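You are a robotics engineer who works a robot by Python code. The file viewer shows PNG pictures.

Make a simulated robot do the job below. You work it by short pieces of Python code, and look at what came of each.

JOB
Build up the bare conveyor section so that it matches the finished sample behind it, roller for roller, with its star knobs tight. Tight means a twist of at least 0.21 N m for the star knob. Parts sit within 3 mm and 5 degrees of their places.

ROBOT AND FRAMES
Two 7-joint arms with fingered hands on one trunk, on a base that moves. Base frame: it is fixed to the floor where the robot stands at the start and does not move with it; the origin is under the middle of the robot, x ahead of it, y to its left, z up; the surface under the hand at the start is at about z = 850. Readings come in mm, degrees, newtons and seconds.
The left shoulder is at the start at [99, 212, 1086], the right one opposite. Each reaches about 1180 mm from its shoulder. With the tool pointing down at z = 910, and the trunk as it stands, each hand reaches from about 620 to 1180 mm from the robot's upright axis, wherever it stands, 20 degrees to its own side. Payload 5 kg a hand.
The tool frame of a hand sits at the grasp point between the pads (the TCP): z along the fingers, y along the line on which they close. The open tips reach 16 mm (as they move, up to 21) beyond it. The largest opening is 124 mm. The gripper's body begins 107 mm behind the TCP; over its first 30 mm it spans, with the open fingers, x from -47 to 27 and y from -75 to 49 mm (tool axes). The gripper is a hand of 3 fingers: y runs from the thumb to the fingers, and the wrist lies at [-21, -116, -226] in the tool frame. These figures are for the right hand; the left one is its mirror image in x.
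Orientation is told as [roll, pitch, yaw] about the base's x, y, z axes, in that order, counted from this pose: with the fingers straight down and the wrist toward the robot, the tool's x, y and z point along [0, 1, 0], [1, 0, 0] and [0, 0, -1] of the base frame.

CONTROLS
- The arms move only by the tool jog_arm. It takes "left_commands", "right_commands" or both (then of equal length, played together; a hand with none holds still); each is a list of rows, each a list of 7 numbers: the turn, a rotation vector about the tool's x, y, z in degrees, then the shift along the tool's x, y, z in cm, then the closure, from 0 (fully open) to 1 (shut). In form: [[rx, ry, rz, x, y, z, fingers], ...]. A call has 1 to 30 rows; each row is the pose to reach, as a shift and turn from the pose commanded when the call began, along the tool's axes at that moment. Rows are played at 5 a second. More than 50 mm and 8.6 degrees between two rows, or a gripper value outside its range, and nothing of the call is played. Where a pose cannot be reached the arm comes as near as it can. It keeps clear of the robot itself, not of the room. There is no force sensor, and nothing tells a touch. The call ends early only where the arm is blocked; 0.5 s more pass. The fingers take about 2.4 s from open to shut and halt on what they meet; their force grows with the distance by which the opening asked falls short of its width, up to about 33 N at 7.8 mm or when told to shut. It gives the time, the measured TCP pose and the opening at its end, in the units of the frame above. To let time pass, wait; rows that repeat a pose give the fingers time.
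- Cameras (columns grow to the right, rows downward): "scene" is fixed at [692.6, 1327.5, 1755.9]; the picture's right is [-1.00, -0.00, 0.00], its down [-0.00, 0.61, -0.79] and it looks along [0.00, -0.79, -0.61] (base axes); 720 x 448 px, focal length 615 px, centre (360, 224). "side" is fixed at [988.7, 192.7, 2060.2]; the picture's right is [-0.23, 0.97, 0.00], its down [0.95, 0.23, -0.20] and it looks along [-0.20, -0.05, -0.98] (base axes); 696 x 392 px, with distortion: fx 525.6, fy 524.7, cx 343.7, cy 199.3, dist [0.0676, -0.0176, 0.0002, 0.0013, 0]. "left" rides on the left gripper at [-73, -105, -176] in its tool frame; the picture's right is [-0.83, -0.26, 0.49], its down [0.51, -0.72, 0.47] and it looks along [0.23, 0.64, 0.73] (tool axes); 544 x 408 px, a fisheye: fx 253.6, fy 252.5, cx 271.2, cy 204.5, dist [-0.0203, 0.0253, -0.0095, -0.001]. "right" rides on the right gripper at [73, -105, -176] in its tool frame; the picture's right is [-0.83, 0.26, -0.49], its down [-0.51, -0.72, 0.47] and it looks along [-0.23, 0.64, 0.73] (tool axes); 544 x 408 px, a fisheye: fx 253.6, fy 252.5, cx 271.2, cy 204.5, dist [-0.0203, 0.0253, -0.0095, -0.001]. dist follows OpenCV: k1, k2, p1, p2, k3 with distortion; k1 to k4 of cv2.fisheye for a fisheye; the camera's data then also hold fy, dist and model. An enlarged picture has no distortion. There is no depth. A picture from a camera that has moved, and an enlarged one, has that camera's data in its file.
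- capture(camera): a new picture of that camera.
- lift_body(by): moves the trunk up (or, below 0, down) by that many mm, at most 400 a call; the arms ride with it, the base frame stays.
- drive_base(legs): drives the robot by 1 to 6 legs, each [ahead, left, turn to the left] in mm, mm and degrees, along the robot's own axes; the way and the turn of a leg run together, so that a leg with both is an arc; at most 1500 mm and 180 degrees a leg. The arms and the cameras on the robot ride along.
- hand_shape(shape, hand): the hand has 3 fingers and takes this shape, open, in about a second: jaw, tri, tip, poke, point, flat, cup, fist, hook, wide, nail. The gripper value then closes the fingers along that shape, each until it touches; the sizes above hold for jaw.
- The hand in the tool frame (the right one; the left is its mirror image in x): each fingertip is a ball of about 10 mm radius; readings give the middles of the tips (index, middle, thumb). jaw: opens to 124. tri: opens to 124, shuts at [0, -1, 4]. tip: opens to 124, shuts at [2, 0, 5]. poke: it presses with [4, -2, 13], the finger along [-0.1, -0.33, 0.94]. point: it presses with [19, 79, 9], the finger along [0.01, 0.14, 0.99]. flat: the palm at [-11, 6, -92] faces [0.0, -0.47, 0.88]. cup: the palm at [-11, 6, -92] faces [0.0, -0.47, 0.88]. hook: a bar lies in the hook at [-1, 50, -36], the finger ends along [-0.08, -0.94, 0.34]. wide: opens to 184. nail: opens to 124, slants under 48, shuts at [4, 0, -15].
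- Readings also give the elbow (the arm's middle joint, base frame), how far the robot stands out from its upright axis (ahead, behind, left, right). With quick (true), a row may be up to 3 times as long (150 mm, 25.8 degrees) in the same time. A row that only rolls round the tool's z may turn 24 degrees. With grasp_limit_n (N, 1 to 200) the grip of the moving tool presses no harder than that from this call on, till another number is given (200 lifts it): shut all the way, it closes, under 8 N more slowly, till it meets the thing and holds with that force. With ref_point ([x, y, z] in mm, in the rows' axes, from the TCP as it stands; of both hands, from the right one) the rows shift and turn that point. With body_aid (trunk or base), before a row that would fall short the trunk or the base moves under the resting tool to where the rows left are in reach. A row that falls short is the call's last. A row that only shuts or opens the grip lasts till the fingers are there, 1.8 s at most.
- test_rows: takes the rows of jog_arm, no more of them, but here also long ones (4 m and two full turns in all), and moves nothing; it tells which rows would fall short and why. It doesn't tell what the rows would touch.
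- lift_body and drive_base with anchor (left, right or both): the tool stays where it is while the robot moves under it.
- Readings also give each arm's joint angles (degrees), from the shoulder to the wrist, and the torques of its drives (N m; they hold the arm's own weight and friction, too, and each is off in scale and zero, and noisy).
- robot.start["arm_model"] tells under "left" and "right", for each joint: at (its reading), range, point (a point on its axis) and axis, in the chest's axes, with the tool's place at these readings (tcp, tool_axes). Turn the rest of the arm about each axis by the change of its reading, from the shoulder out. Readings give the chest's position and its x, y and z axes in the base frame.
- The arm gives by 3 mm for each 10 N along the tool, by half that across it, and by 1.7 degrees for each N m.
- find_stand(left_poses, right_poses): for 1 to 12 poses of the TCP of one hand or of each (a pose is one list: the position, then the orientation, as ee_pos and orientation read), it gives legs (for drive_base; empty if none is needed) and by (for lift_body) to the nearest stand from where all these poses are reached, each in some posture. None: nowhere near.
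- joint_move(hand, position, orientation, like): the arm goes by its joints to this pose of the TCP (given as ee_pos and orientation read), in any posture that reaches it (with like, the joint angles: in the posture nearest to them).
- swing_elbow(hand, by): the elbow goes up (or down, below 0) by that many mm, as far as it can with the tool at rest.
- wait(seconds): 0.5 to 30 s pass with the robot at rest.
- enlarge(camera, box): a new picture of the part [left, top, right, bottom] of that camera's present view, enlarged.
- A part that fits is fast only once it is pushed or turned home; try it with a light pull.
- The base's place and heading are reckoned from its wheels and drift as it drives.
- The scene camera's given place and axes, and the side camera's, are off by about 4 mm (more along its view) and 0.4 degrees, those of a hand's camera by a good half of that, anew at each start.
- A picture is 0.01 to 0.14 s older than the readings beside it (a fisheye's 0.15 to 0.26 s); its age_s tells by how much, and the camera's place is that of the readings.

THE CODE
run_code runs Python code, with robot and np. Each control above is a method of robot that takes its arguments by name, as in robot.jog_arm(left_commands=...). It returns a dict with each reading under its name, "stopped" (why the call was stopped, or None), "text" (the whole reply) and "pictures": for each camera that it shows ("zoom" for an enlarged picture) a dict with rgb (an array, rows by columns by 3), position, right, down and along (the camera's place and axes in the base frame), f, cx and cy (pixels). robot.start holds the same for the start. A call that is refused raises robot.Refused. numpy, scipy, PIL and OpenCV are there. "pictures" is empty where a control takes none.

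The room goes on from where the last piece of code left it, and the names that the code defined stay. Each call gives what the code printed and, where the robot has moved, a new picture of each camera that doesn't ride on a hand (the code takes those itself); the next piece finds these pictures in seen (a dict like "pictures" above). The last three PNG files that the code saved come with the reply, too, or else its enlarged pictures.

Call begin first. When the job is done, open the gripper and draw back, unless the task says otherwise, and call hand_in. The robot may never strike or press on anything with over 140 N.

Request:
begin()

```text
The code runs in /workdir/runs/start0.
clock: 0.0
left_ee_pos: [476.8, 463.0, 1197.1]
left_orientation: [-0.1, 0.0, 0.0]
left_finger_gap: 123.6
left_shape: jaw
left_fingertips: [[-9.8, 71.0, 3.5], [16.0, 71.5, 4.7], [-0.6, -71.6, 2.1]]
left_joint angles: [42.4, 89.7, 46.0, 122.5, 98.1, -102.9, 33.2]
left_joint torques: [8.61, 34.5, 9.62, -5.23, -0.62, 0.73, -0.07]
left_elbow: [121.3, 690.3, 1113.6]
right_ee_pos: [745.2, 41.2, 1108.6]
right_orientation: [0.0, 0.0, 0.0]
right_finger_gap: 123.6
right_shape: jaw
right_fingertips: [[9.7, 70.9, 4.4], [-15.9, 71.8, 5.7], [0.2, -72.3, 2.6]]
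right_joint angles: [121.9, 18.0, -52.9, 103.0, 53.0, -115.2, 63.3]
right_joint torques: [41.6, -0.8, 18.6, 2.39, -1.09, 1.08, -0.06]
right_elbow: [559.3, -332.4, 1076.7]
trunk travel left (down, up): [-275.0, 288.0]
robot x, y, heading: [-1.3, 1.7, 0.1]
stands out: [841.0, 297.0, 770.0, 418.0]
chest position: [82.7, 0.1, 1098.3]
chest axes: [[0.8074, 0.0, -0.59], [0.0, 1.0, 0.0], [0.59, 0.0, 0.8074]]
at 0 s; pictures: scene, side
```

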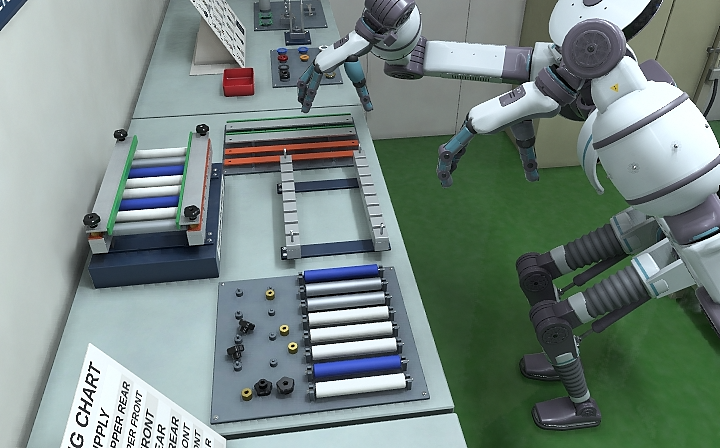

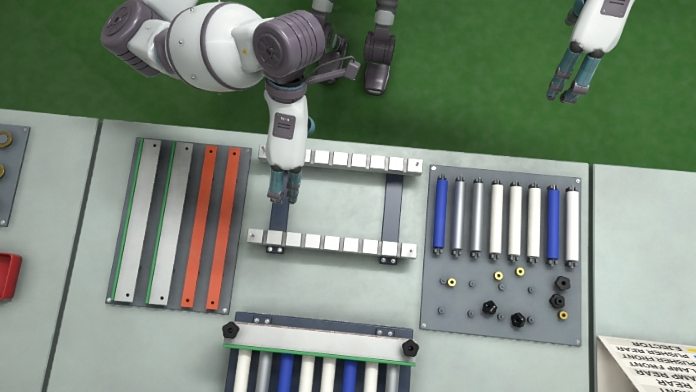

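```python
from PIL import Image
import os, json
def save(p, name):
    Image.fromarray(np.asarray(p['rgb']).astype(np.uint8)).save(name)
print(robot.start.keys())
r = robot.enlarge(camera='scene', box=[70,110,250,290]); save(r['pictures']['zoom'],'a.png')
print({k:v for k,v in r['pictures']['zoom'].items() if k!='rgb'}, r['pictures']['zoom']['rgb'].shape)
r = robot.enlarge(camera='scene', box=[210,105,410,275]); save(r['pictures']['zoom'],'b.png')
r = robot.enlarge(camera='scene', box=[205,255,435,435]); save(r['pictures']['zoom'],'c.png')
print(robot.start['arm_model'])
```

```text
dict_keys(['stopped', 'text', 'clock', 'left_ee_pos', 'left_orientation', 'left_finger_gap', 'left_shape', 'left_fingertips', 'left_joint angles', 'left_joint torques', 'left_elbow', 'right_ee_pos', 'right_orientation', 'right_finger_gap', 'right_shape', 'right_fingertips', 'right_joint angles', 'right_joint torques', 'right_elbow', 'trunk travel left (down, up)', 'robot x, y, heading', 'stands out', 'chest position', 'chest axes', 'pictures', 'arm_model'])
{'position': array([ 692.6, 1327.5, 1755.9]), 'right': array([-1.    , -0.0038,  0.    ]), 'down': array([-0.0024,  0.6131, -0.79  ]), 'along': array([ 0.003 , -0.79  , -0.6131]), 'f': 1531.7, 'cx': 857.8, 'cy': 283.7, 'age_s': 0.116} (448, 720, 3)
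{'left': {'at': [42.37, 89.74, 46.03, 122.47, 98.14, -102.94, 33.23], 'range': [[-66.0, 170.0], [-23.0, 147.0], [-147.0, 147.0], [2.0, 144.0], [-164.0, 164.0], [-115.0, 115.0], [-172.0, 172.0]], 'point': [[20.0, 127.9, 0.0], [20.0, 211.7, 0.0], [20.4, 355.2, -0.5], [22.4, 690.2, 34.3], [26.2, 645.1, 172.9], [32.8, 484.7, 426.7], [85.4, 484.7, 410.7]], 'axis': [[0.0, -1.0, 0.0], [0.7388, 0.0, 0.6739], [-0.003, -1.0, 0.0033], [0.9996, -0.0031, -0.0279], [-0.0219, 0.5341, -0.8451], [-0.1589, -0.8364, -0.5245], [-0.9571, 0.0001, 0.2898]], 'slides': [False, False, False, False, False, False, False], 'tcp': [259.3, 463.3, 312.9], 'tool_axes': [[0.0001, 1.0, 0.0], [0.8074, -0.0001, 0.59], [0.59, -0.0001, -0.8074]]}, 'right': {'at': [121.92, 18.01, -52.87, 103.01, 52.97, -115.17, 63.28], 'range': [[-66.0, 170.0], [-23.0, 147.0], [-147.0, 147.0], [2.0, 144.0], [-164.0, 164.0], [-115.0, 115.0], [-172.0, 172.0]], 'point': [[20.0, -128.0, 0.0], [20.0, -211.7, 0.0], [135.8, -256.1, 72.2], [402.2, -332.4, 263.7], [388.7, -222.9, 358.9], [301.9, 19.9, 513.0], [354.6, 19.9, 497.0]], 'axis': [[0.0, -1.0, 0.0], [0.5288, 0.0, -0.8487], [0.8072, -0.3091, 0.5029], [-0.58, -0.5741, 0.578], [-0.289, 0.8083, 0.5129], [0.2588, -0.4499, 0.8548], [0.9571, -0.0001, -0.2898]], 'slides': [False, False, False, False, False, False, False], 'tcp': [528.5, 41.2, 399.2], 'tool_axes': [[0.0001, 1.0, 0.0002], [0.8074, -0.0002, 0.59], [0.59, 0.0001, -0.8074]]}}
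at 0 s; pictures: a.png, b.png, c.png
```

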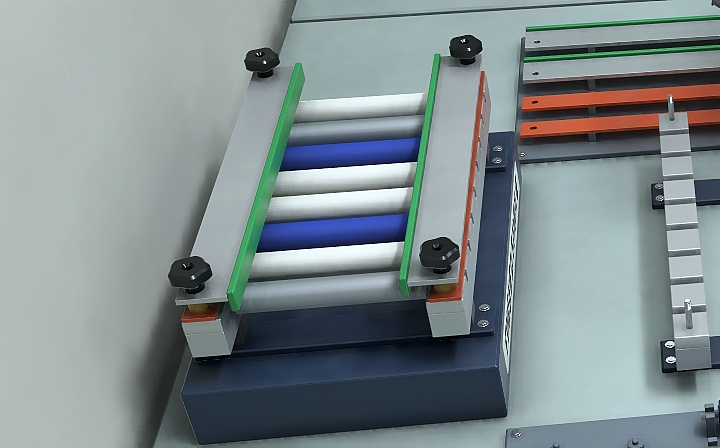

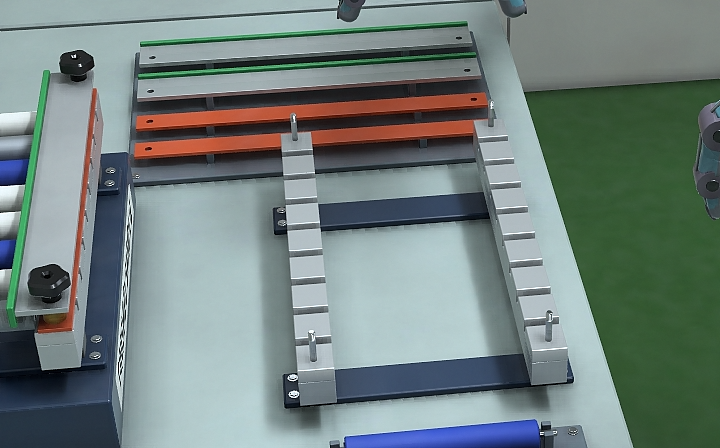

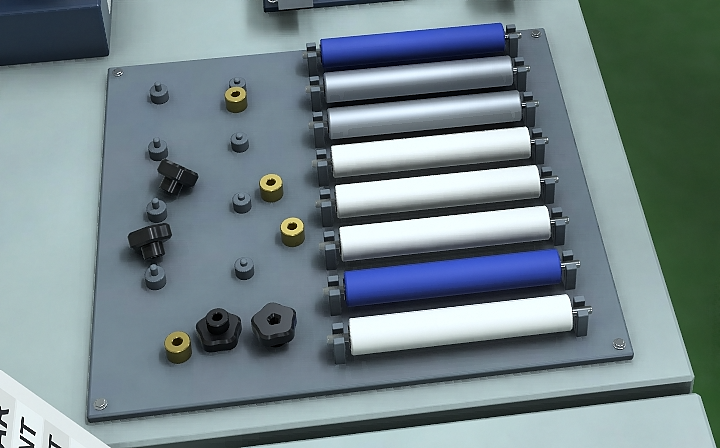

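```python
r = robot.enlarge(camera='side', box=[410,150,600,355]); save(r['pictures']['zoom'],'a.png')
print({k:v for k,v in r['pictures']['zoom'].items() if k!='rgb'}, r['pictures']['zoom']['rgb'].shape)
r = robot.enlarge(camera='side', box=[235,135,435,275]); save(r['pictures']['zoom'],'b.png')
r = robot.enlarge(camera='side', box=[95,125,265,325]); save(r['pictures']['zoom'],'c.png')
print(robot.start['text'])
for k,p in robot.start['pictures'].items(): print(k,{k:v for k,v in p.items() if k!='rgb'})
```

```text
{'position': array([ 988.7,  192.7, 2060.2]), 'right': array([-0.2346,  0.9721,  0.    ]), 'down': array([ 0.952 ,  0.2298, -0.2021]), 'along': array([-0.1964, -0.0474, -0.9794]), 'f': 1002.7, 'cx': 44.8, 'cy': 94.0, 'age_s': 0.089} (390, 696, 3)
clock: 0.0
left_ee_pos: [476.8, 463.0, 1197.1]
left_orientation: [-0.1, 0.0, 0.0]
left_finger_gap: 123.6
left_shape: jaw
left_fingertips: [[-9.8, 71.0, 3.5], [16.0, 71.5, 4.7], [-0.6, -71.6, 2.1]]
left_joint angles: [42.4, 89.7, 46.0, 122.5, 98.1, -102.9, 33.2]
left_joint torques: [8.61, 34.5, 9.62, -5.23, -0.62, 0.73, -0.07]
left_elbow: [121.3, 690.3, 1113.6]
right_ee_pos: [745.2, 41.2, 1108.6]
right_orientation: [0.0, 0.0, 0.0]
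right_finger_gap: 123.6
right_shape: jaw
right_fingertips: [[9.7, 70.9, 4.4], [-15.9, 71.8, 5.7], [0.2, -72.3, 2.6]]
right_joint angles: [121.9, 18.0, -52.9, 103.0, 53.0, -115.2, 63.3]
right_joint torques: [41.6, -0.8, 18.6, 2.39, -1.09, 1.08, -0.06]
right_elbow: [559.3, -332.4, 1076.7]
trunk travel left (down, up): [-275.0, 288.0]
robot x, y, heading: [-1.3, 1.7, 0.1]
stands out: [841.0, 297.0, 770.0, 418.0]
chest position: [82.7, 0.1, 1098.3]
chest axes: [[0.8074, 0.0, -0.59], [0.0, 1.0, 0.0], [0.59, 0.0, 0.8074]]
scene {'position': array([ 692.6, 1327.5, 1755.9]), 'right': array([-1.    , -0.0038,  0.    ]), 'down': array([-0.0024,  0.6131, -0.79  ]), 'along': array([ 0.003 , -0.79  , -0.6131]), 'f': 615.4, 'cx': 360.0, 'cy': 224.0, 'age_s': 0.116}
right {'position': array([ 641.2,  113.4, 1286.1]), 'right': array([ 0.2615, -0.8296,  0.4934]), 'down': array([-0.7217, -0.5075, -0.4709]), 'along': array([ 0.6409, -0.2329, -0.7314]), 'f': 253.6, 'cx': 271.2, 'cy': 204.5, 'fy': 252.5, 'dist': array([-0.0203,  0.0253, -0.0095, -0.001 ]), 'model': 'fisheye', 'age_s': 0.186}
left {'position': array([ 372.2,  389. , 1374.3]), 'right': array([-0.261 , -0.8295, -0.4936]), 'down': array([-0.7219,  0.5072, -0.4707]), 'along': array([ 0.6409,  0.2335, -0.7312]), 'f': 253.6, 'cx': 271.2, 'cy': 204.5, 'fy': 252.5, 'dist': array([-0.0203,  0.0253, -0.0095, -0.001 ]), 'model': 'fisheye', 'age_s': 0.187}
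side {'position': array([ 988.7,  192.7, 2060.2]), 'right': array([-0.2346,  0.9721,  0.    ]), 'down': array([ 0.952 ,  0.2298, -0.2021]), 'along': array([-0.1964, -0.0474, -0.9794]), 'f': 525.6, 'cx': 343.7, 'cy': 199.3, 'fy': 524.7, 'dist': array([ 0.0676, -0.0176,  0.0002,  0.0013,  0.    ]), 'model': 'radial', 'age_s': 0.089}
at 0 s; pictures: a.png, b.png, c.png
```

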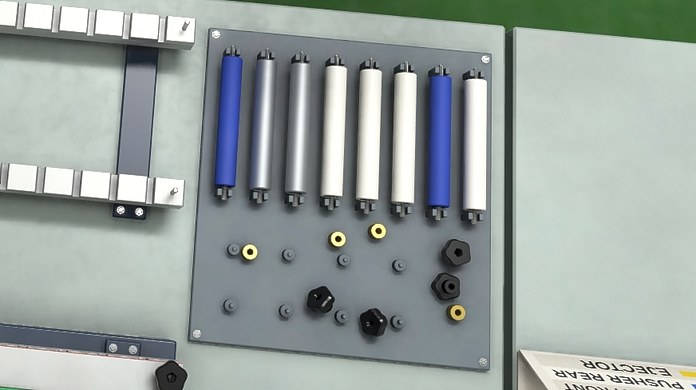

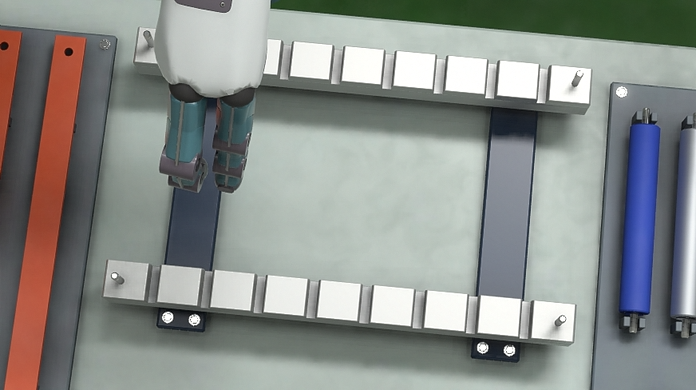

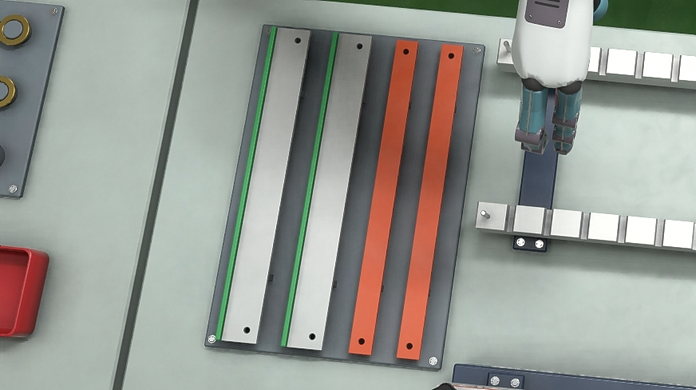

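```python
r = robot.enlarge(camera='scene', box=[75,200,145,260]); save(r['pictures']['zoom'],'a.png')
r = robot.enlarge(camera='scene', box=[165,195,235,260]); save(r['pictures']['zoom'],'b.png')
r = robot.enlarge(camera='scene', box=[215,310,315,410]); save(r['pictures']['zoom'],'c.png')
```

```text
at 0 s; pictures: a.png, b.png, c.png
```

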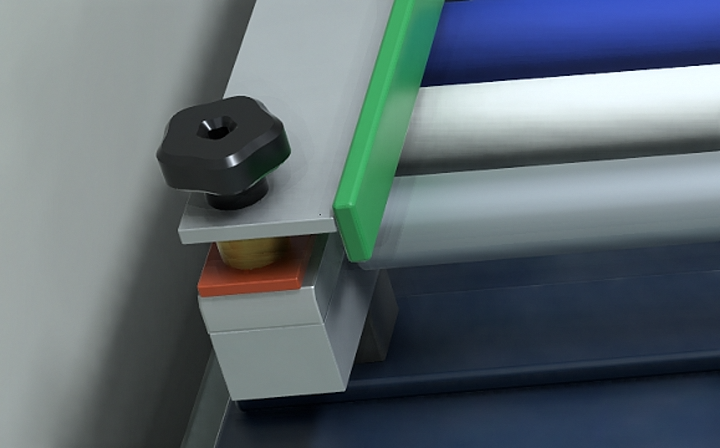

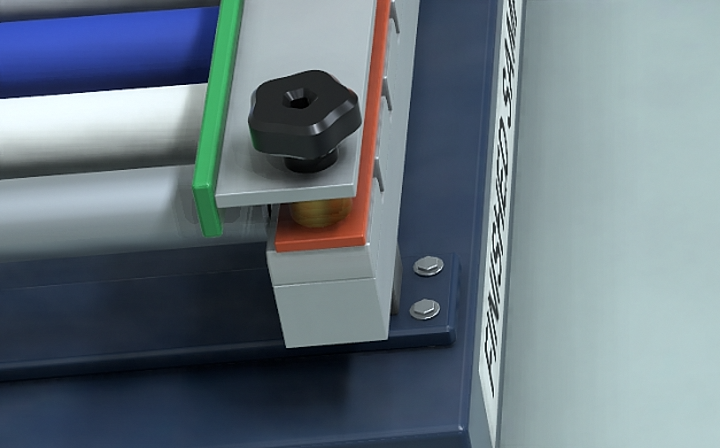

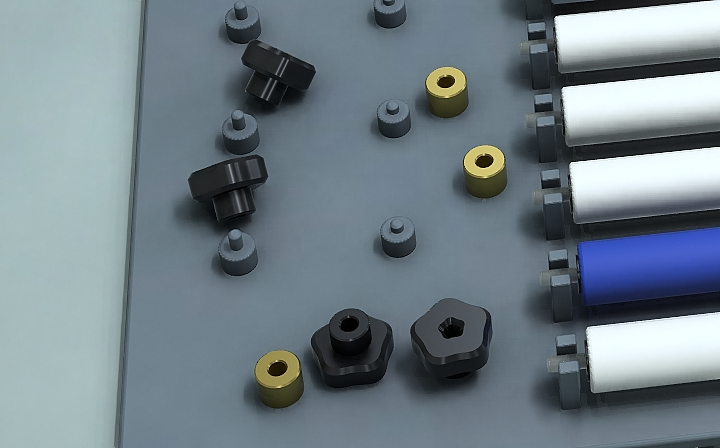

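```python
import time, cv2
from scipy.spatial.transform import Rotation as Rot
from PIL import ImageDraw
np.set_printoptions(precision=2, suppress=True, linewidth=160)
def camR(p): return np.array([p['right'],p['down'],p['along']],float)
def ray(p,u,v):
    fx=p['f']; fy=p.get('fy',fx); m=p.get('model')
    K=np.array([[fx,0,p['cx']],[0,fy,p['cy']],[0,0,1.]])
    pt=np.array([[[u,v]]],float)
    if m=='fisheye':
        x,y=(u-p['cx'])/fx,(v-p['cy'])/fy
        td=np.hypot(x,y); th=td; k=p['dist']
        for i in range(20):
            th=td/(1+k[0]*th**2+k[1]*th**4+k[2]*th**6+k[3]*th**8)
        d=np.array([np.sin(th)*x/max(td,1e-9),np.sin(th)*y/max(td,1e-9),np.cos(th)])
    else:
        if m=='radial': x,y=cv2.undistortPoints(pt,K,np.array(p['dist'],float))[0,0]
        else: x,y=(u-p['cx'])/fx,(v-p['cy'])/fy
        d=np.array([x,y,1.])
    d=camR(p).T@d
    return d/np.linalg.norm(d)
def proj(p,X):
    X=np.atleast_2d(np.array(X,float)); c=(X-np.array(p['position']))@camR(p).T
    fx=p['f']; fy=p.get('fy',fx); m=p.get('model')
    if m=='fisheye':
        r=np.hypot(c[:,0],c[:,1]); th=np.arctan2(r,c[:,2]); k=p['dist']
        td=th*(1+k[0]*th**2+k[1]*th**4+k[2]*th**6+k[3]*th**8)
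        x=c[:,0]/np.maximum(r,1e-9)*td; y=c[:,1]/np.maximum(r,1e-9)*td
    else:
        x=c[:,0]/c[:,2]; y=c[:,1]/c[:,2]
        if m=='radial':
            k1,k2,p1,p2,k3=p['dist']; r2=x*x+y*y; s=1+k1*r2+k2*r2**2+k3*r2**3
            x,y=x*s+2*p1*x*y+p2*(r2+2*x*x), y*s+p1*(r2+2*y*y)+2*p2*x*y
    return np.squeeze(np.c_[x*fx+p['cx'],y*fy+p['cy']])
def onz(p,u,v,z):
    d=ray(p,u,v); o=np.array(p['position'],float); return o+d*(z-o[2])/d[2]
def tri(obs):
    A=np.zeros((3,3)); b=np.zeros(3); L=[]
    for p,u,v in obs:
        d=ray(p,u,v); o=np.array(p['position'],float); M=np.eye(3)-np.outer(d,d); A+=M; b+=M@o; L.append((M,o))
    X=np.linalg.solve(A,b); return X,[round(float(np.linalg.norm(M@(X-o))),2) for M,o in L]
S0=robot.start['pictures']
def up(p,name,s=2):
    im=Image.fromarray(np.asarray(p['rgb']).astype(np.uint8)); im.resize((im.width*s,im.height*s),Image.LANCZOS).save(name)
up(S0['right'],'a.png'); up(S0['left'],'b.png')
```

```text
at 0 s; pictures: a.png, b.png
```

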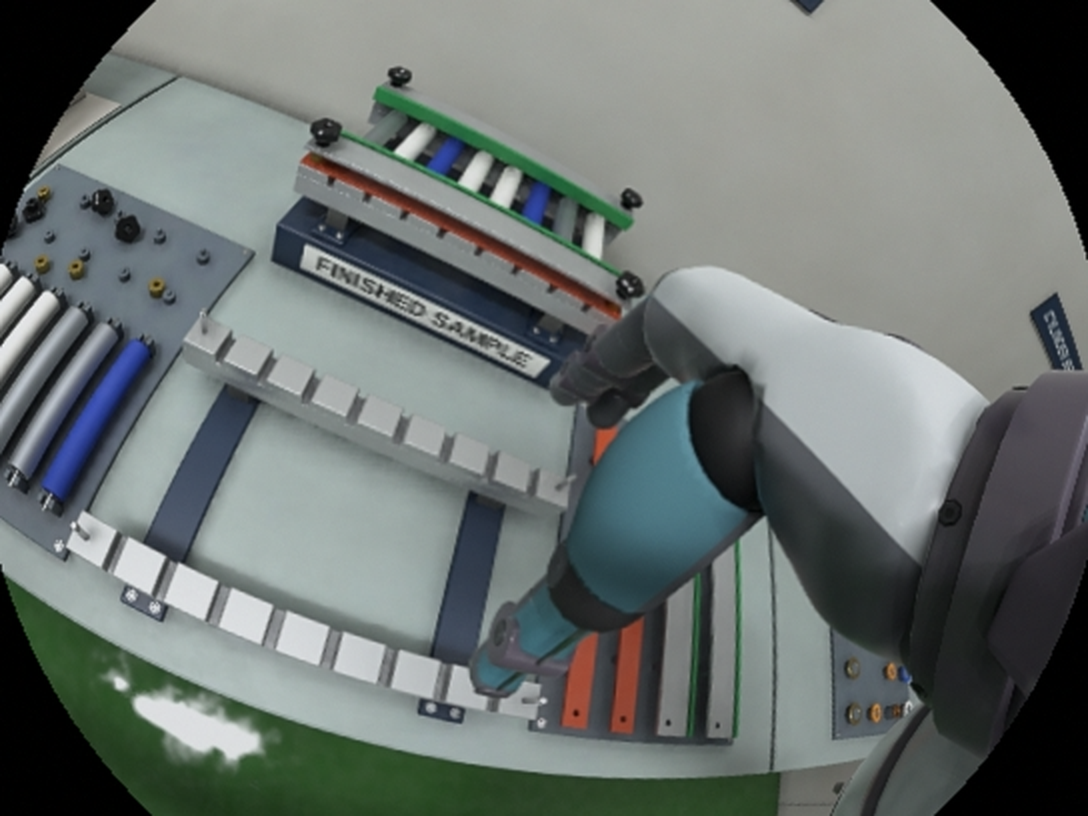

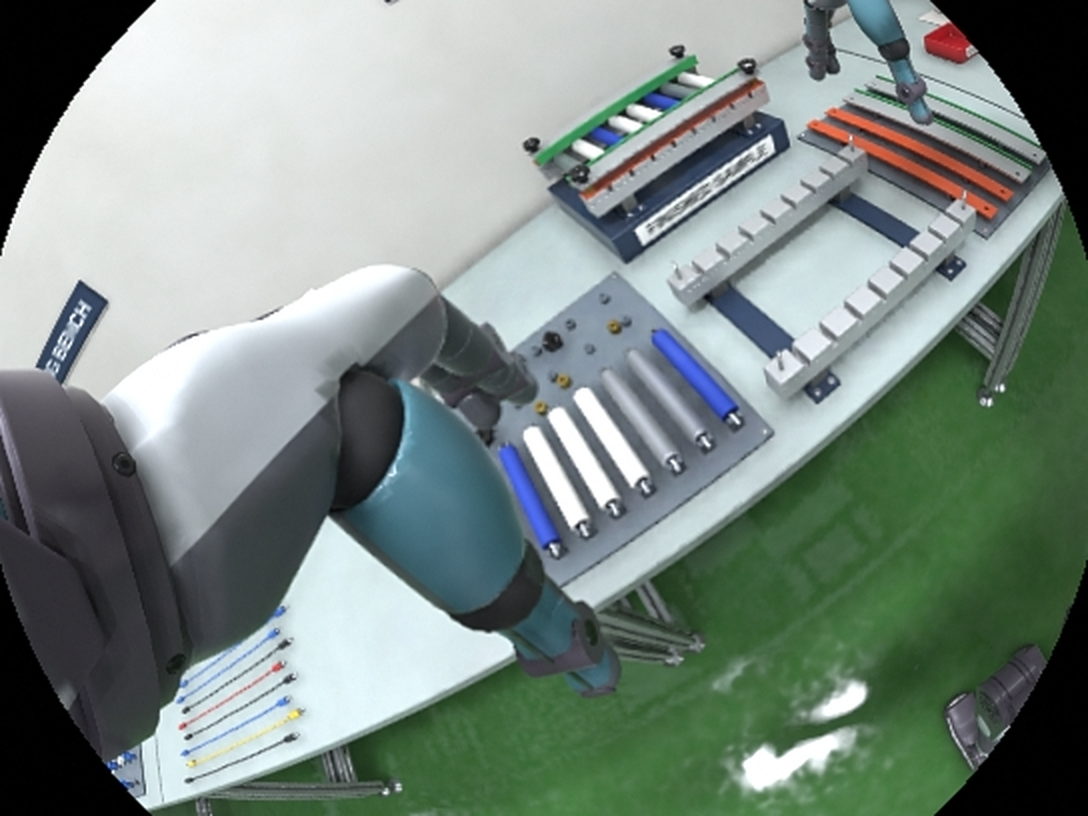

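```python
sc,sd,rc,lc=S0['scene'],S0['side'],S0['right'],S0['left']
pts={
'stud_far_left':[(sc,292.3,231),(sd,411.5,251),(rc,204/2,314/2),(lc,676/2,264/2)],
'stud_near_left':[(sc,378,223),(sd,417.5,163),(rc,73/2,524/2),(lc,782/2,352/2)],
'stud_far_right':[(sc,285,149),(sd,251,235),(rc,574/2,477/2),(lc,851/2,137/2)],
'stud_near_right':[(sc,360,143),(rc,543/2,700/2),(lc,965/2,193/2)],
'spacer1':[(sc,270,293),(sd,451.5,282.5),(rc,156/2,285/2),(lc,614/2,325/2)],
'tray_screw_near_right':[(sc,391.5,269),(sd,434,168),(rc,59/2,545/2),(lc,765/2,433/2)],
'orange1_far':[(sc,229,164),(sd,212,303)],
'orange2_near':[(sc,353,142.5),(sd,211,152)],
}
for k,o in pts.items(): print(k,*tri(o))
for k,(u,v) in {'roll1 near':(443,179),'roll1 far':(438,250),'roll8 near':(573,190),'roll8 far':(573,261),'knobU':(563,283),'knobD':(558,301),'knobS1':(489,308),'knobS2':(518,321),'sp':(563,315)}.items(): print(k,onz(sd,u,v,875))
for k,(u,v) in {'o1 near':(233,153),'o1 far':(212,303),'o2':(211,152),'o2f':(188,301),'g1n':(186,149),'g1f':(162,298),'g2n':(155,146),'g2f':(128,294)}.items(): print(k,onz(sd,u,v,880))
```

```text
stud_far_left [840.88 301.24 941.37] [0.99, 3.87, 2.22, 2.47]
stud_near_left [650.72 274.1  943.23] [7.14, 4.3, 2.19, 4.75]
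stud_far_right [888.9  -39.96 941.46] [3.21, 4.5, 6.09, 1.73]
stud_near_right [698.65 -76.15 935.5 ] [0.77, 1.26, 1.38]
spacer1 [880.98 410.84 865.67] [1.82, 4.39, 2.73, 2.28]
tray_screw_near_right [626.15 321.25 851.64] [1.6, 4.76, 2.79, 1.93]
orange1_far [1050.43  -94.53  858.67] [4.02, 4.02]
orange2_near [ 715.48 -193.84  869.03] [2.93, 2.93]
roll1 near [650.42 347.38 875.  ]
roll1 far [814.68 368.93 875.  ]
roll8 near [607.26 638.39 875.  ]
roll8 far [767.8  662.23 875.  ]
knobU [820.95 648.26 875.  ]
knobD [862.13 643.51 875.  ]
knobS1 [913.09 501.65 875.  ]
knobS2 [925.18 566.91 875.  ]
sp [889.11 658.16 875.  ]
o1 near [ 705.33 -140.93  880.  ]
o1 far [1045.51  -90.45  880.  ]
o2 [ 715.06 -191.06  880.  ]
o2f [1053.33 -142.49  880.  ]
g1n [ 721.78 -249.15  880.  ]
g1f [1060.02 -199.27  880.  ]
g2n [ 731.79 -320.44  880.  ]
g2f [1068.48 -273.37  880.  ]
at 0 s; pictures: none, as the robot has not moved
```

```python
R0=np.array([[0,1,0],[1,0,0],[0,0,-1.]]).T
def RPY(r,p,y): return Rot.from_euler('xyz',[r,p,y],degrees=True).as_matrix()@R0
def toRPY(R): return Rot.from_matrix(R@R0.T).as_euler('xyz',degrees=True)
def rv(R): return Rot.from_matrix(R).as_rotvec(degrees=True)
def Rv(v): return Rot.from_rotvec(np.array(v,float),degrees=True).as_matrix()
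ST={'last':robot.start}
GR={'left':0.0,'right':0.0}
def upd(r):
    if 'left_ee_pos' in r: ST['last']=r
    if r.get('stopped'): print('STOPPED:',r['stopped'])
    return r
def pose(h):
    r=ST['last']; return np.array(r[h+'_ee_pos'],float),RPY(*r[h+'_orientation'])
def show(h):
    r=ST['last']; print(h,r[h+'_ee_pos'],r[h+'_orientation'],'gap',r[h+'_finger_gap'],'q',r[h+'_joint angles'],'t',r['clock'])
def jog(h,rows,**kw):
    rows=[[float(x) for x in row] for row in rows]
    r=robot.jog_arm(**{h+'_commands':rows},**kw); GR[h]=rows[-1][6]; return upd(r)
def grip(h,g,n=1,**kw): return jog(h,[[0,0,0,0,0,0,g]]*n,**kw)
def zoomat(cam,X,half,name=None,base=None):
    p=base if base is not None else robot.capture(camera=cam)['pictures'][cam]
    u,v=proj(p,X); H,W=p['rgb'].shape[:2]; hx=half; hy=half*H/W
    u=min(max(u,hx),W-hx); v=min(max(v,hy),H-hy)
    z=robot.enlarge(camera=cam,box=[int(round(u-hx)),int(round(v-hy)),int(round(u+hx)),int(round(v+hy))])['pictures']['zoom']
    if name: save(z,name)
    return z
def sheet(ims,name,cols=2):
    ims=[Image.fromarray(np.asarray(i['rgb']).astype(np.uint8)) if isinstance(i,dict) else i for i in ims]
    w=max(i.width for i in ims); h=max(i.height for i in ims); rows=(len(ims)+cols-1)//cols
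    S=Image.new('RGB',(w*cols,h*rows))
    for k,i in enumerate(ims): S.paste(i,((k%cols)*w,(k//cols)*h))
    S.save(name)
ims=[]
for shp in ['nail','tip']:
    r=upd(robot.hand_shape(shape=shp,hand='left'))
    for g in [0.5,0.65,0.8]:
        r=grip('left',g,2); print(shp,g,r['left_finger_gap'],r['left_fingertips'])
        if g>0.6: ims.append(zoomat('scene',pose('left')[0]+[0,0,30],80))
print(r['text'])
sheet(ims,'a.png')
```

```text
nail 0.5 61.9 [[-0.7, 40.8, -2.9], [12.9, -3.9, -56.5], [-0.2, -42.9, -3.5]]
nail 0.65 43.8 [[-2.5, 31.9, -15.5], [12.8, -3.4, -56.1], [-3.0, -32.0, -17.1]]
nail 0.8 25.0 [[-4.8, 22.5, -15.0], [12.7, -3.7, -56.8], [-3.2, -23.2, -16.7]]
tip 0.5 61.2 [[-0.1, 40.7, 4.8], [12.7, -3.7, -56.8], [-0.1, -42.2, 3.2]]
tip 0.65 39.7 [[-0.7, 31.0, 4.8], [12.7, -3.7, -56.8], [0.1, -32.1, 4.0]]
tip 0.8 21.9 [[-2.0, 21.6, 4.8], [12.7, -3.7, -56.8], [-0.3, -22.9, 4.4]]
clock: 11.8
left_ee_pos: [476.8, 463.0, 1197.1]
left_orientation: [-0.1, 0.0, 0.0]
left_finger_gap: 21.9
left_shape: tip
left_fingertips: [[-2.0, 21.6, 4.8], [12.7, -3.7, -56.8], [-0.3, -22.9, 4.4]]
left_joint angles: [42.4, 89.7, 46.0, 122.5, 98.1, -102.9, 33.2]
left_joint torques: [8.39, 34.47, 10.51, -5.13, -0.75, 0.77, -0.12]
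left_elbow: [121.3, 690.3, 1113.6]
right_ee_pos: [745.2, 41.2, 1108.6]
right_orientation: [0.0, 0.0, 0.0]
right_finger_gap: 123.6
right_shape: jaw
right_fingertips: [[9.7, 70.9, 4.4], [-15.9, 71.8, 5.7], [0.2, -72.3, 2.6]]
right_joint angles: [121.9, 18.0, -52.9, 103.0, 53.0, -115.2, 63.3]
right_joint torques: [41.42, -1.07, 17.0, 3.05, -1.09, 0.93, 0.11]
right_elbow: [559.3, -332.4, 1076.7]
left joints allow a turn about the tool's z of: [180.0, -160.0]
trunk travel left (down, up): [-275.0, 288.0]
robot x, y, heading: [-1.3, 1.7, 0.1]
stands out: [841.0, 297.0, 770.0, 418.0]
chest position: [82.7, 0.1, 1098.3]
chest axes: [[0.8074, 0.0, -0.59], [0.0, 1.0, 0.0], [0.59, 0.0, 0.8074]]
at 12 s; pictures: scene, side, a.png
```

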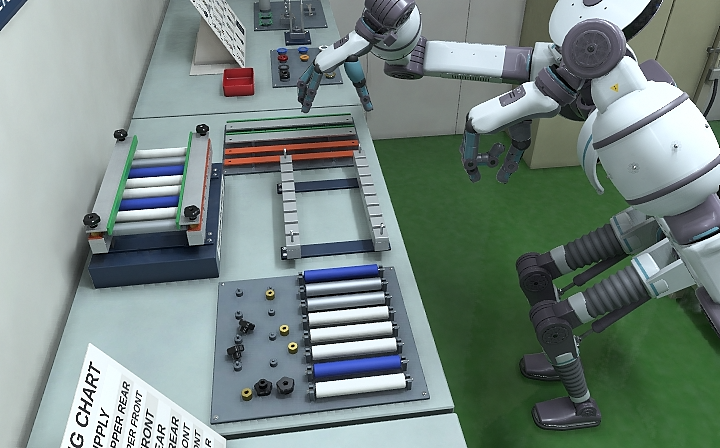

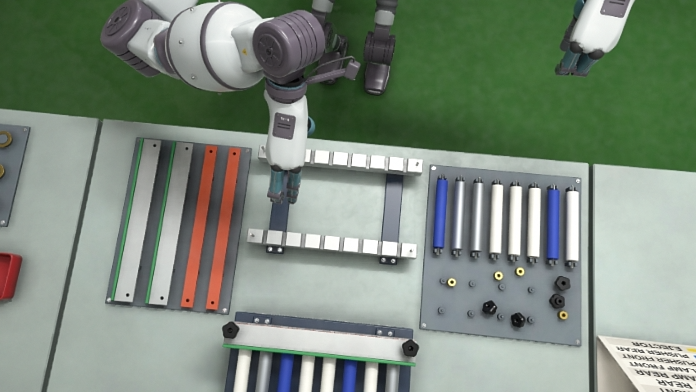

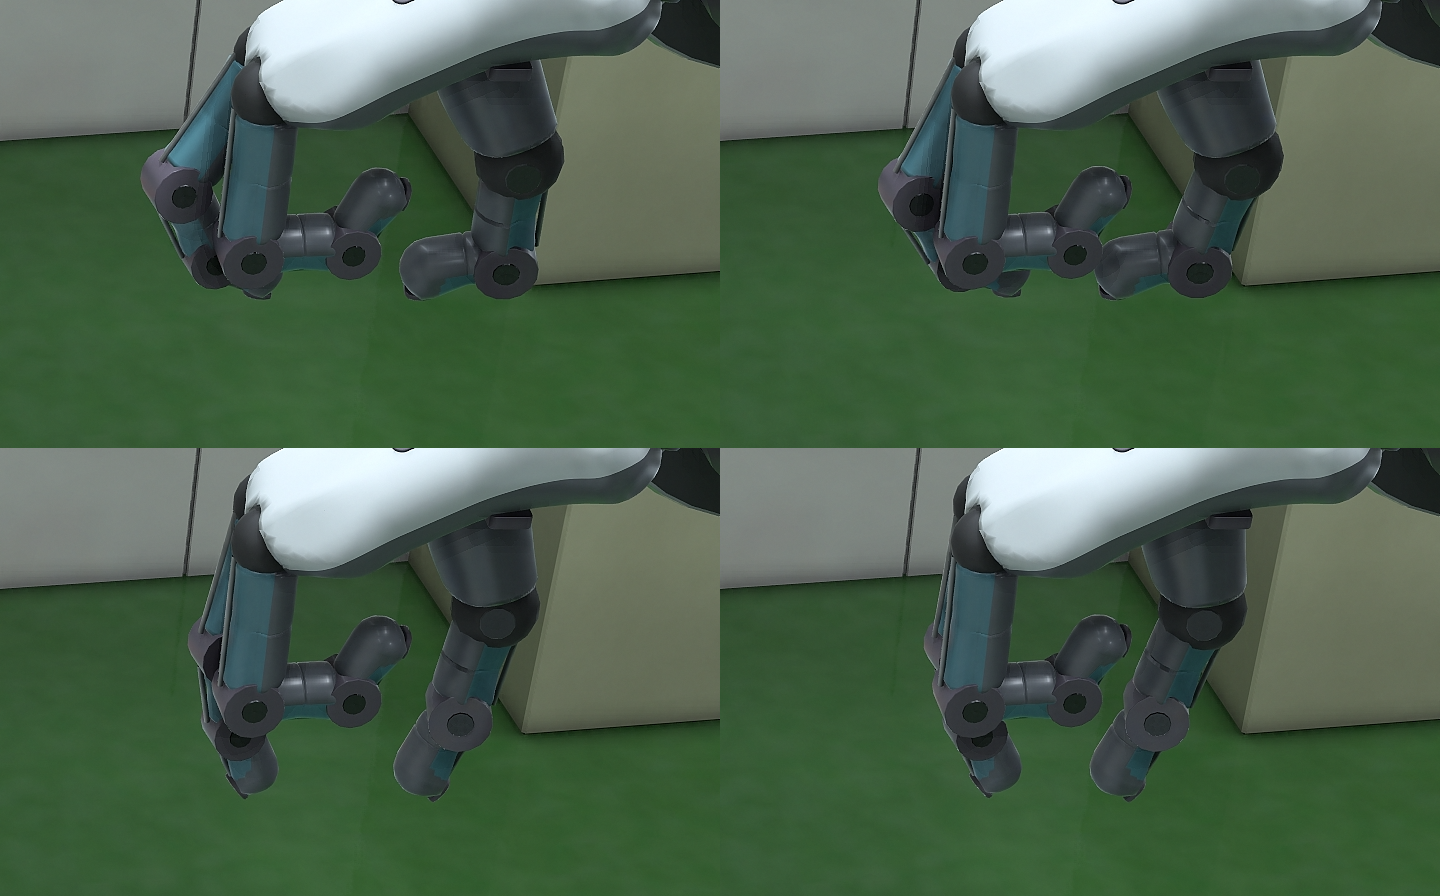

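```python
ims=[]
for shp in ['jaw','tri']:
    r=upd(robot.hand_shape(shape=shp,hand='left'))
    for g in [0.5,0.65,0.8,0.9]:
        r=grip('left',g,2); print(shp,g,r['left_finger_gap'],r['left_fingertips'])
        if g==0.8:
            ims.append(zoomat('scene',pose('left')[0]+[0,0,30],80))
            ims.append(zoomat('left',pose('left')[0]+[0,0,10],80))
sheet(ims,'a.png')
```

```text
jaw 0.5 61.7 [[-7.9, 39.4, 5.5], [15.1, 40.9, 4.9], [0.0, -41.1, 4.4]]
jaw 0.65 44.4 [[-8.9, 31.2, 5.3], [14.6, 30.8, 4.8], [-0.5, -33.0, 3.0]]
jaw 0.8 22.3 [[-8.4, 21.6, 4.7], [15.4, 21.9, 4.9], [-0.1, -23.6, 3.3]]
jaw 0.9 12.2 [[-8.1, 15.4, 5.0], [14.8, 15.8, 4.5], [-0.3, -15.3, 3.9]]
tri 0.5 62.0 [[-12.1, 40.9, 4.2], [13.1, 39.3, 5.2], [-0.4, -42.0, 3.6]]
tri 0.65 44.0 [[-11.6, 31.2, 4.9], [12.1, 31.0, 4.9], [0.8, -32.0, 3.3]]
tri 0.8 23.2 [[-12.2, 19.8, 4.9], [12.2, 20.4, 3.3], [-0.7, -20.9, 3.1]]
tri 0.9 11.8 [[-12.0, 15.3, 4.4], [12.1, 16.2, 3.8], [0.3, -16.3, 3.8]]
at 26 s; pictures: scene, side, a.png
```

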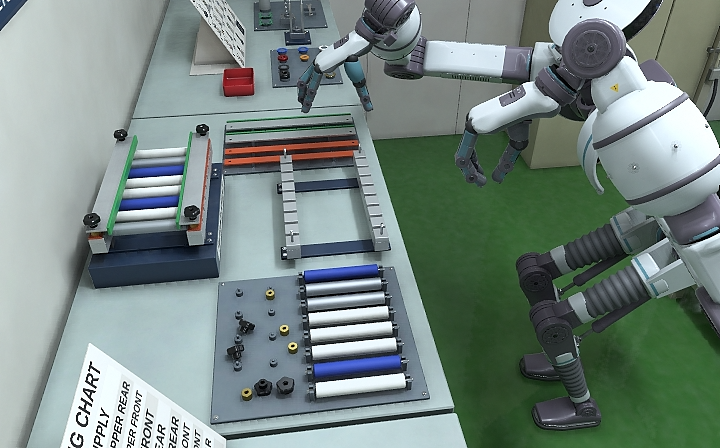

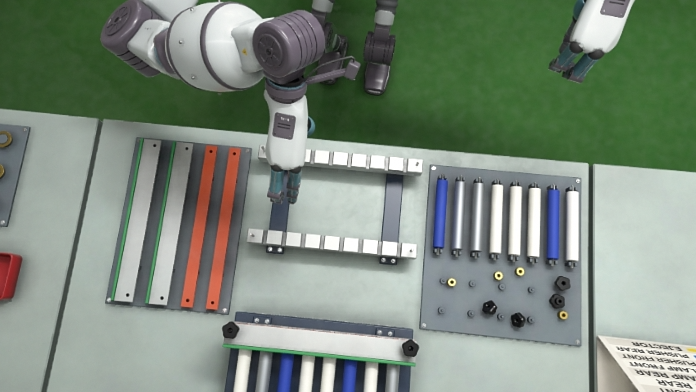

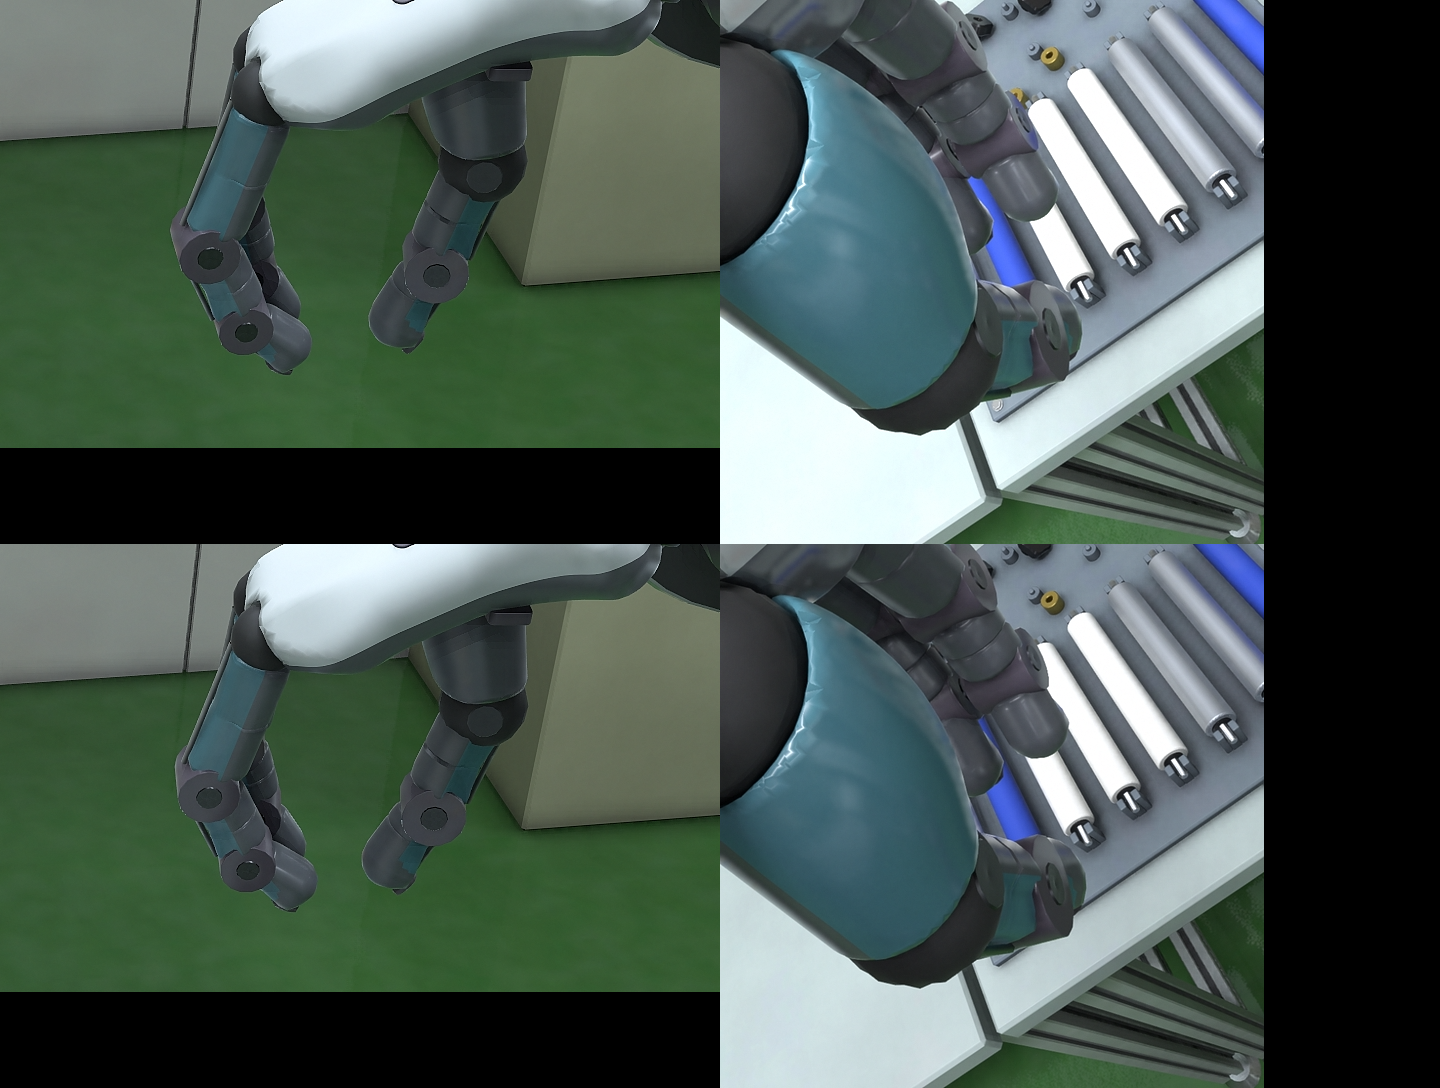

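```python
def rows_to(p0,R0_,p1,R1,g0,g1,smm=30,sdeg=7,pc=None,Rc=None):
    # rows along a straight line from (p0,R0_) to (p1,R1), relative to the frame (pc,Rc)
    if pc is None: pc,Rc=p0,R0_
    w=rv(R0_.T@R1); d=np.array(p1,float)-p0
    n=int(max(1,np.ceil(np.linalg.norm(d)/smm),np.ceil(np.linalg.norm(w)/sdeg)))
    out=[]
    for i in range(1,n+1):
        t=i/n; R=R0_@Rv(w*t); p=p0+d*t
        out.append(list(rv(Rc.T@R))+list(Rc.T@(p-pc)/10)+[g0+(g1-g0)*t])
    return out
L=[[690,650,880,0,0,-82],[735,358,880,0,0,-82],[790,-20,915,0,0,-82],[750,250,915,0,0,-82]]
print(robot.find_stand(left_poses=L))
L2=[[889,-40,960,0,0,-82],[699,-72,960,0,0,-82],[841,301,960,0,0,-82],[651,274,960,0,0,-82],[925,566,865,0,0,-82],[889,658,865,0,0,-82]]
print(robot.find_stand(left_poses=L2))
Rr=[[875,-115,870,0,0,98],[900,-297,870,0,0,98],[675,100,930,0,0,8],[865,130,930,0,0,8]]
print(robot.find_stand(right_poses=Rr))
print(robot.find_stand(left_poses=L+L2,right_poses=Rr))
```

```text
{'stopped': None, 'text': 'legs: [[75.0, 0.0, 0.0]]\nby: 0.0', 'legs': [[75.0, 0.0, 0.0]], 'by': 0.0, 'pictures': {}}
{'stopped': None, 'text': 'legs: [[150.0, 150.0, 0.0], [0.0, 0.0, -15.0]]\nby: 0.0', 'legs': [[150.0, 150.0, 0.0], [0.0, 0.0, -15.0]], 'by': 0.0, 'pictures': {}}
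{'stopped': None, 'text': 'legs: [[150.0, 0.0, 0.0]]\nby: 0.0', 'legs': [[150.0, 0.0, 0.0]], 'by': 0.0, 'pictures': {}}
{'stopped': None, 'text': 'legs: [[225.0, 0.0, 0.0], [0.0, 0.0, -15.0]]\nby: 0.0', 'legs': [[225.0, 0.0, 0.0], [0.0, 0.0, -15.0]], 'by': 0.0, 'pictures': {}}
at 26 s; pictures: scene, side
```

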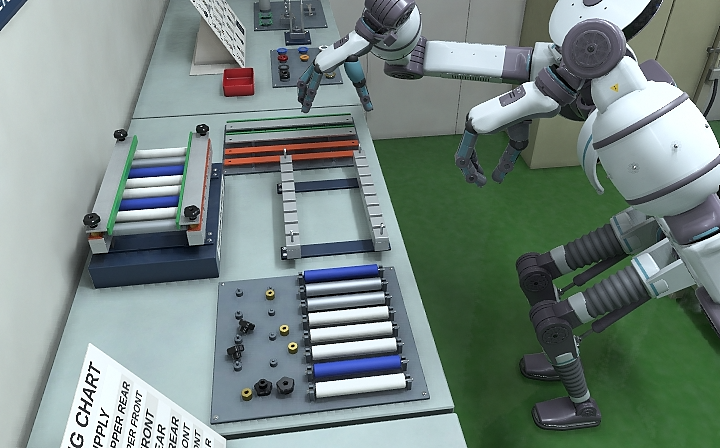

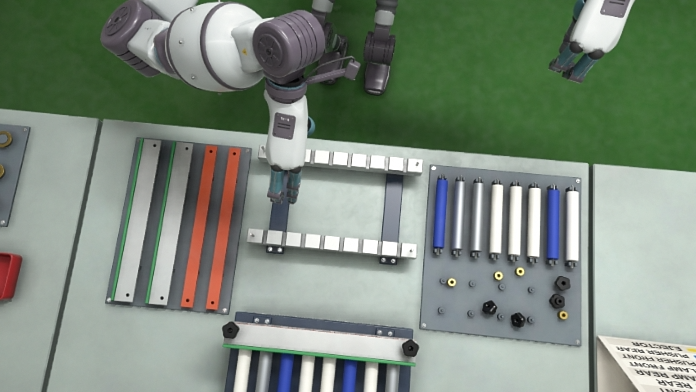

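```python
from scipy.optimize import least_squares
AM=robot.start['arm_model']
def chest():
    r=ST['last']; return np.array(r['chest position'],float),np.array(r['chest axes'],float).T
def _rot(a,t):
    K=np.array([[0,-a[2],a[1]],[a[2],0,-a[0]],[-a[1],a[0],0]]); return np.eye(3)+np.sin(t)*K+(1-np.cos(t))*K@K
def fk(h,q,ch=None,full=False):
    m=AM[h]; cp,cR=ch if ch is not None else chest()
    R=np.eye(3); t=np.zeros(3); P=[];A=[]
    for i in range(7):
        a=np.array(m['axis'][i]); a=a/np.linalg.norm(a); c=np.array(m['point'][i])
        P.append(cp+cR@(R@c+t)); A.append(cR@R@a)
        Ri=_rot(a,np.radians(q[i]-m['at'][i])); t=t+R@(c-Ri@c); R=R@Ri
    p=cp+cR@(R@np.array(m['tcp'])+t); Rt=cR@R@np.array(m['tool_axes']).T
    if full:
        P=np.array(P);A=np.array(A); J=np.r_[np.cross(A,p-P).T,A.T]; return p,Rt,P,J
    return p,Rt
for h in ['left','right']:
    p,R=fk(h,ST['last'][h+'_joint angles']); print(p,toRPY(R))
def ik(h,p,R,q0=None,ch=None,it=120):
    rg=np.array(AM[h]['range']); q=np.array(q0 if q0 is not None else ST['last'][h+'_joint angles'],float)
    mid=rg.mean(1); half=(rg[:,1]-rg[:,0])/2
    for k in range(it):
        pp,RR,P,J=fk(h,q,ch,True)
        e=np.r_[(p-pp)/300,np.radians(rv(R@RR.T))]; J=J.copy(); J[:3]/=300
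        x=(q-mid)/half; W=np.diag(1/(1+20*x**8)); Ji=W@J.T@np.linalg.inv(J@W@J.T+1e-4*np.eye(6))
        dq=Ji@e+(np.eye(7)-Ji@J)@(-0.15*x**5)
        n=np.abs(dq).max(); 
        if n>0.2: dq*=0.2/n
        q=np.clip(q+np.degrees(dq),rg[:,0],rg[:,1])
        if n<2e-4: break
    pp,RR=fk(h,q,ch); err=np.linalg.norm(p-pp)+5*np.linalg.norm(rv(R@RR.T))
    return q,err,np.min(np.minimum(q-rg[:,0],rg[:,1]-q))
cp0,cR0=chest()
def chat(x,y,hd,dz=0):
    Z=Rv([0,0,hd]); return np.array([x,y,0])+Z@(cp0+[0,0,dz]),Z@cR0
for st in [(150,0,0,0),(150,100,8,0),(150,150,8,0),(150,150,8,100),(200,150,8,100)]:
    print(st)
    for h,PP in [('left',L+L2),('right',Rr)]:
        print('  ',h,[ (lambda o:(round(o[1]),round(o[2])))(ik(h,np.array(P[:3],float),RPY(*P[3:]),ch=chat(*st))) for P in PP])
```

```text
[ 476.83  463.36 1197.78] [ 0.   -0.05 -0.04]
[ 744.81   41.36 1108.26] [-0.03  0.07 -0.02]
(150, 0, 0, 0)
   left [(0, 22), (0, 29), (0, 9), (0, 25), (0, 1), (0, 6), (0, 33), (0, 14), (0, 23), (0, 20)]
   right [(0, 37), (0, 30), (0, 9), (0, 31)]
(150, 100, 8, 0)
   left [(0, 29), (0, 27), (188, 0), (0, 18), (298, 0), (228, 0), (0, 15), (0, 14), (0, 18), (0, 22)]
   right [(0, 34), (0, 26), (36, 0), (0, 23)]
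(150, 150, 8, 0)
   left [(0, 31), (0, 24), (268, 0), (0, 13), (370, 0), (309, 0), (0, 11), (0, 13), (0, 17), (0, 22)]
   right [(0, 32), (0, 24), (73, 0), (0, 21)]
(150, 150, 8, 100)
   left [(0, 36), (0, 21), (276, 0), (0, 11), (373, 0), (319, 0), (0, 11), (0, 12), (0, 16), (0, 18)]
   right [(0, 37), (0, 29), (89, 0), (0, 20)]
(200, 150, 8, 100)
   left [(0, 34), (0, 19), (251, 0), (0, 14), (334, 0), (312, 0), (0, 14), (0, 5), (0, 20), (0, 21)]
   right [(0, 38), (0, 30), (181, 0), (0, 13)]
at 26 s; pictures: none, as the robot has not moved
```

```python
r=upd(robot.drive_base(legs=[[150,0,0]])); print(r['text'])
TH=np.radians(8.0); A_=np.array([np.cos(TH),np.sin(TH),0]); B_=np.array([-np.sin(TH),np.cos(TH),0]); Z_=np.array([0,0,1.])
def goto(h,p,R=None,g=None,smm=30,sdeg=7,test=True,hold=0,**kw):
    p0,Rc=pose(h); R=Rc if R is None else (RPY(*R) if np.ndim(R)==1 else R)
    g=GR[h] if g is None else g
    rows=rows_to(p0,Rc,np.array(p,float),R,g,g,smm,sdeg)
    while len(rows)>30-hold:
        k=25; row=rows[k-1]
        r=jog(h,rows[:k],**kw)
        if r['stopped']: return r
        p0,Rc=pose(h); rows=rows_to(p0,Rc,np.array(p,float),R,g,g,smm,sdeg)
    if test:
        t=robot.test_rows(**{h+'_commands':[[float(x) for x in w] for w in rows]})
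        ST['test']=t
        if 'short' in t['text'] and 'no row' not in t['text'].lower() and 'none' not in t['text'].lower():
            print('TEST:',t['text']); raise RuntimeError('would fall short')
    r=jog(h,rows+[rows[-1]]*hold,**kw)
    pp,RR=pose(h); e=np.linalg.norm(pp-p); ea=np.linalg.norm(rv(RR.T@R))
    if e>2.5 or ea>1.2: print('goto off by',pp-p,round(ea,2))
    return r
print(robot.test_rows(left_commands=[[0,0,0,0,0,-1,0.5]]))
print(robot.test_rows(left_commands=[[0,0,0,0,150,-1,0.5]]))
```

```text
clock: 28.0
left_ee_pos: [621.9, 464.2, 1198.6]
left_orientation: [-0.1, 0.0, 0.1]
left_finger_gap: 11.8
left_shape: tri
left_fingertips: [[-12.0, 15.3, 4.4], [13.2, 16.6, 4.5], [0.2, -17.2, 3.7]]
left_joint angles: [42.4, 89.8, 46.0, 122.5, 98.2, -102.9, 33.2]
left_joint torques: [8.86, 33.48, 9.63, -5.65, -0.84, 0.7, -0.05]
left_elbow: [268.7, 692.0, 1112.8]
right_ee_pos: [892.3, 41.4, 1108.4]
right_orientation: [0.0, 0.0, 0.1]
right_finger_gap: 123.6
right_shape: jaw
right_fingertips: [[9.7, 70.9, 4.4], [-15.9, 71.8, 5.7], [0.2, -72.3, 2.6]]
right_joint angles: [121.9, 18.0, -52.9, 103.0, 53.0, -115.2, 63.3]
right_joint torques: [40.9, -1.98, 17.55, 3.86, -1.06, 0.9, 0.1]
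right_elbow: [711.5, -331.8, 1072.9]
trunk travel left (down, up): [-275.0, 288.0]
robot x, y, heading: [145.0, 0.8, 0.3]
stands out: [840.0, 298.0, 770.0, 418.0]
chest position: [230.2, -0.5, 1099.2]
chest axes: [[0.8079, 0.0019, -0.5894], [-0.0023, 1.0, 0.0001], [0.5894, 0.0013, 0.8079]]
{'stopped': None, 'text': 'every row is in reach\nleft fingertips at the last pose, as now bent (base frame): [[640.0, 453.0, 1203.0], [639.0, 478.0, 1203.0], [606.0, 465.0, 1205.0]]', 'every row is in reach': '', 'left fingertips at the last pose, as now bent (base frame)': [[640.0, 453.0, 1203.0], [639.0, 478.0, 1203.0], [606.0, 465.0, 1205.0]], 'pictures': {}}
{'stopped': None, 'text': 'left hand would fall short: row 1 (row 1: joint 2 at its end (1 is at the shoulder); short by 974.0 mm and 0.0 degrees; no clear posture reaches the last pose from here; with body_aid the robot looks for a place from which the rows are in reach)\nleft fingertips at the last pose, as now bent (base frame): [[2140.0, 456.0, 1202.0], [2139.0, 481.0, 1202.0], [2106.0, 468.0, 1204.0]]', 'left hand would fall short': 'row 1 (row 1: joint 2 at its end (1 is at the shoulder); short by 974.0 mm and 0.0 degrees; no clear posture reaches the last pose from here; with body_aid the robot looks for a place from which the rows are in reach)', 'left fingertips at the last pose, as now bent (base frame)': [[2140.0, 456.0, 1202.0], [2139.0, 481.0, 1202.0], [2106.0, 468.0, 1204.0]], 'pictures': {}}
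at 28 s; pictures: scene, side
```

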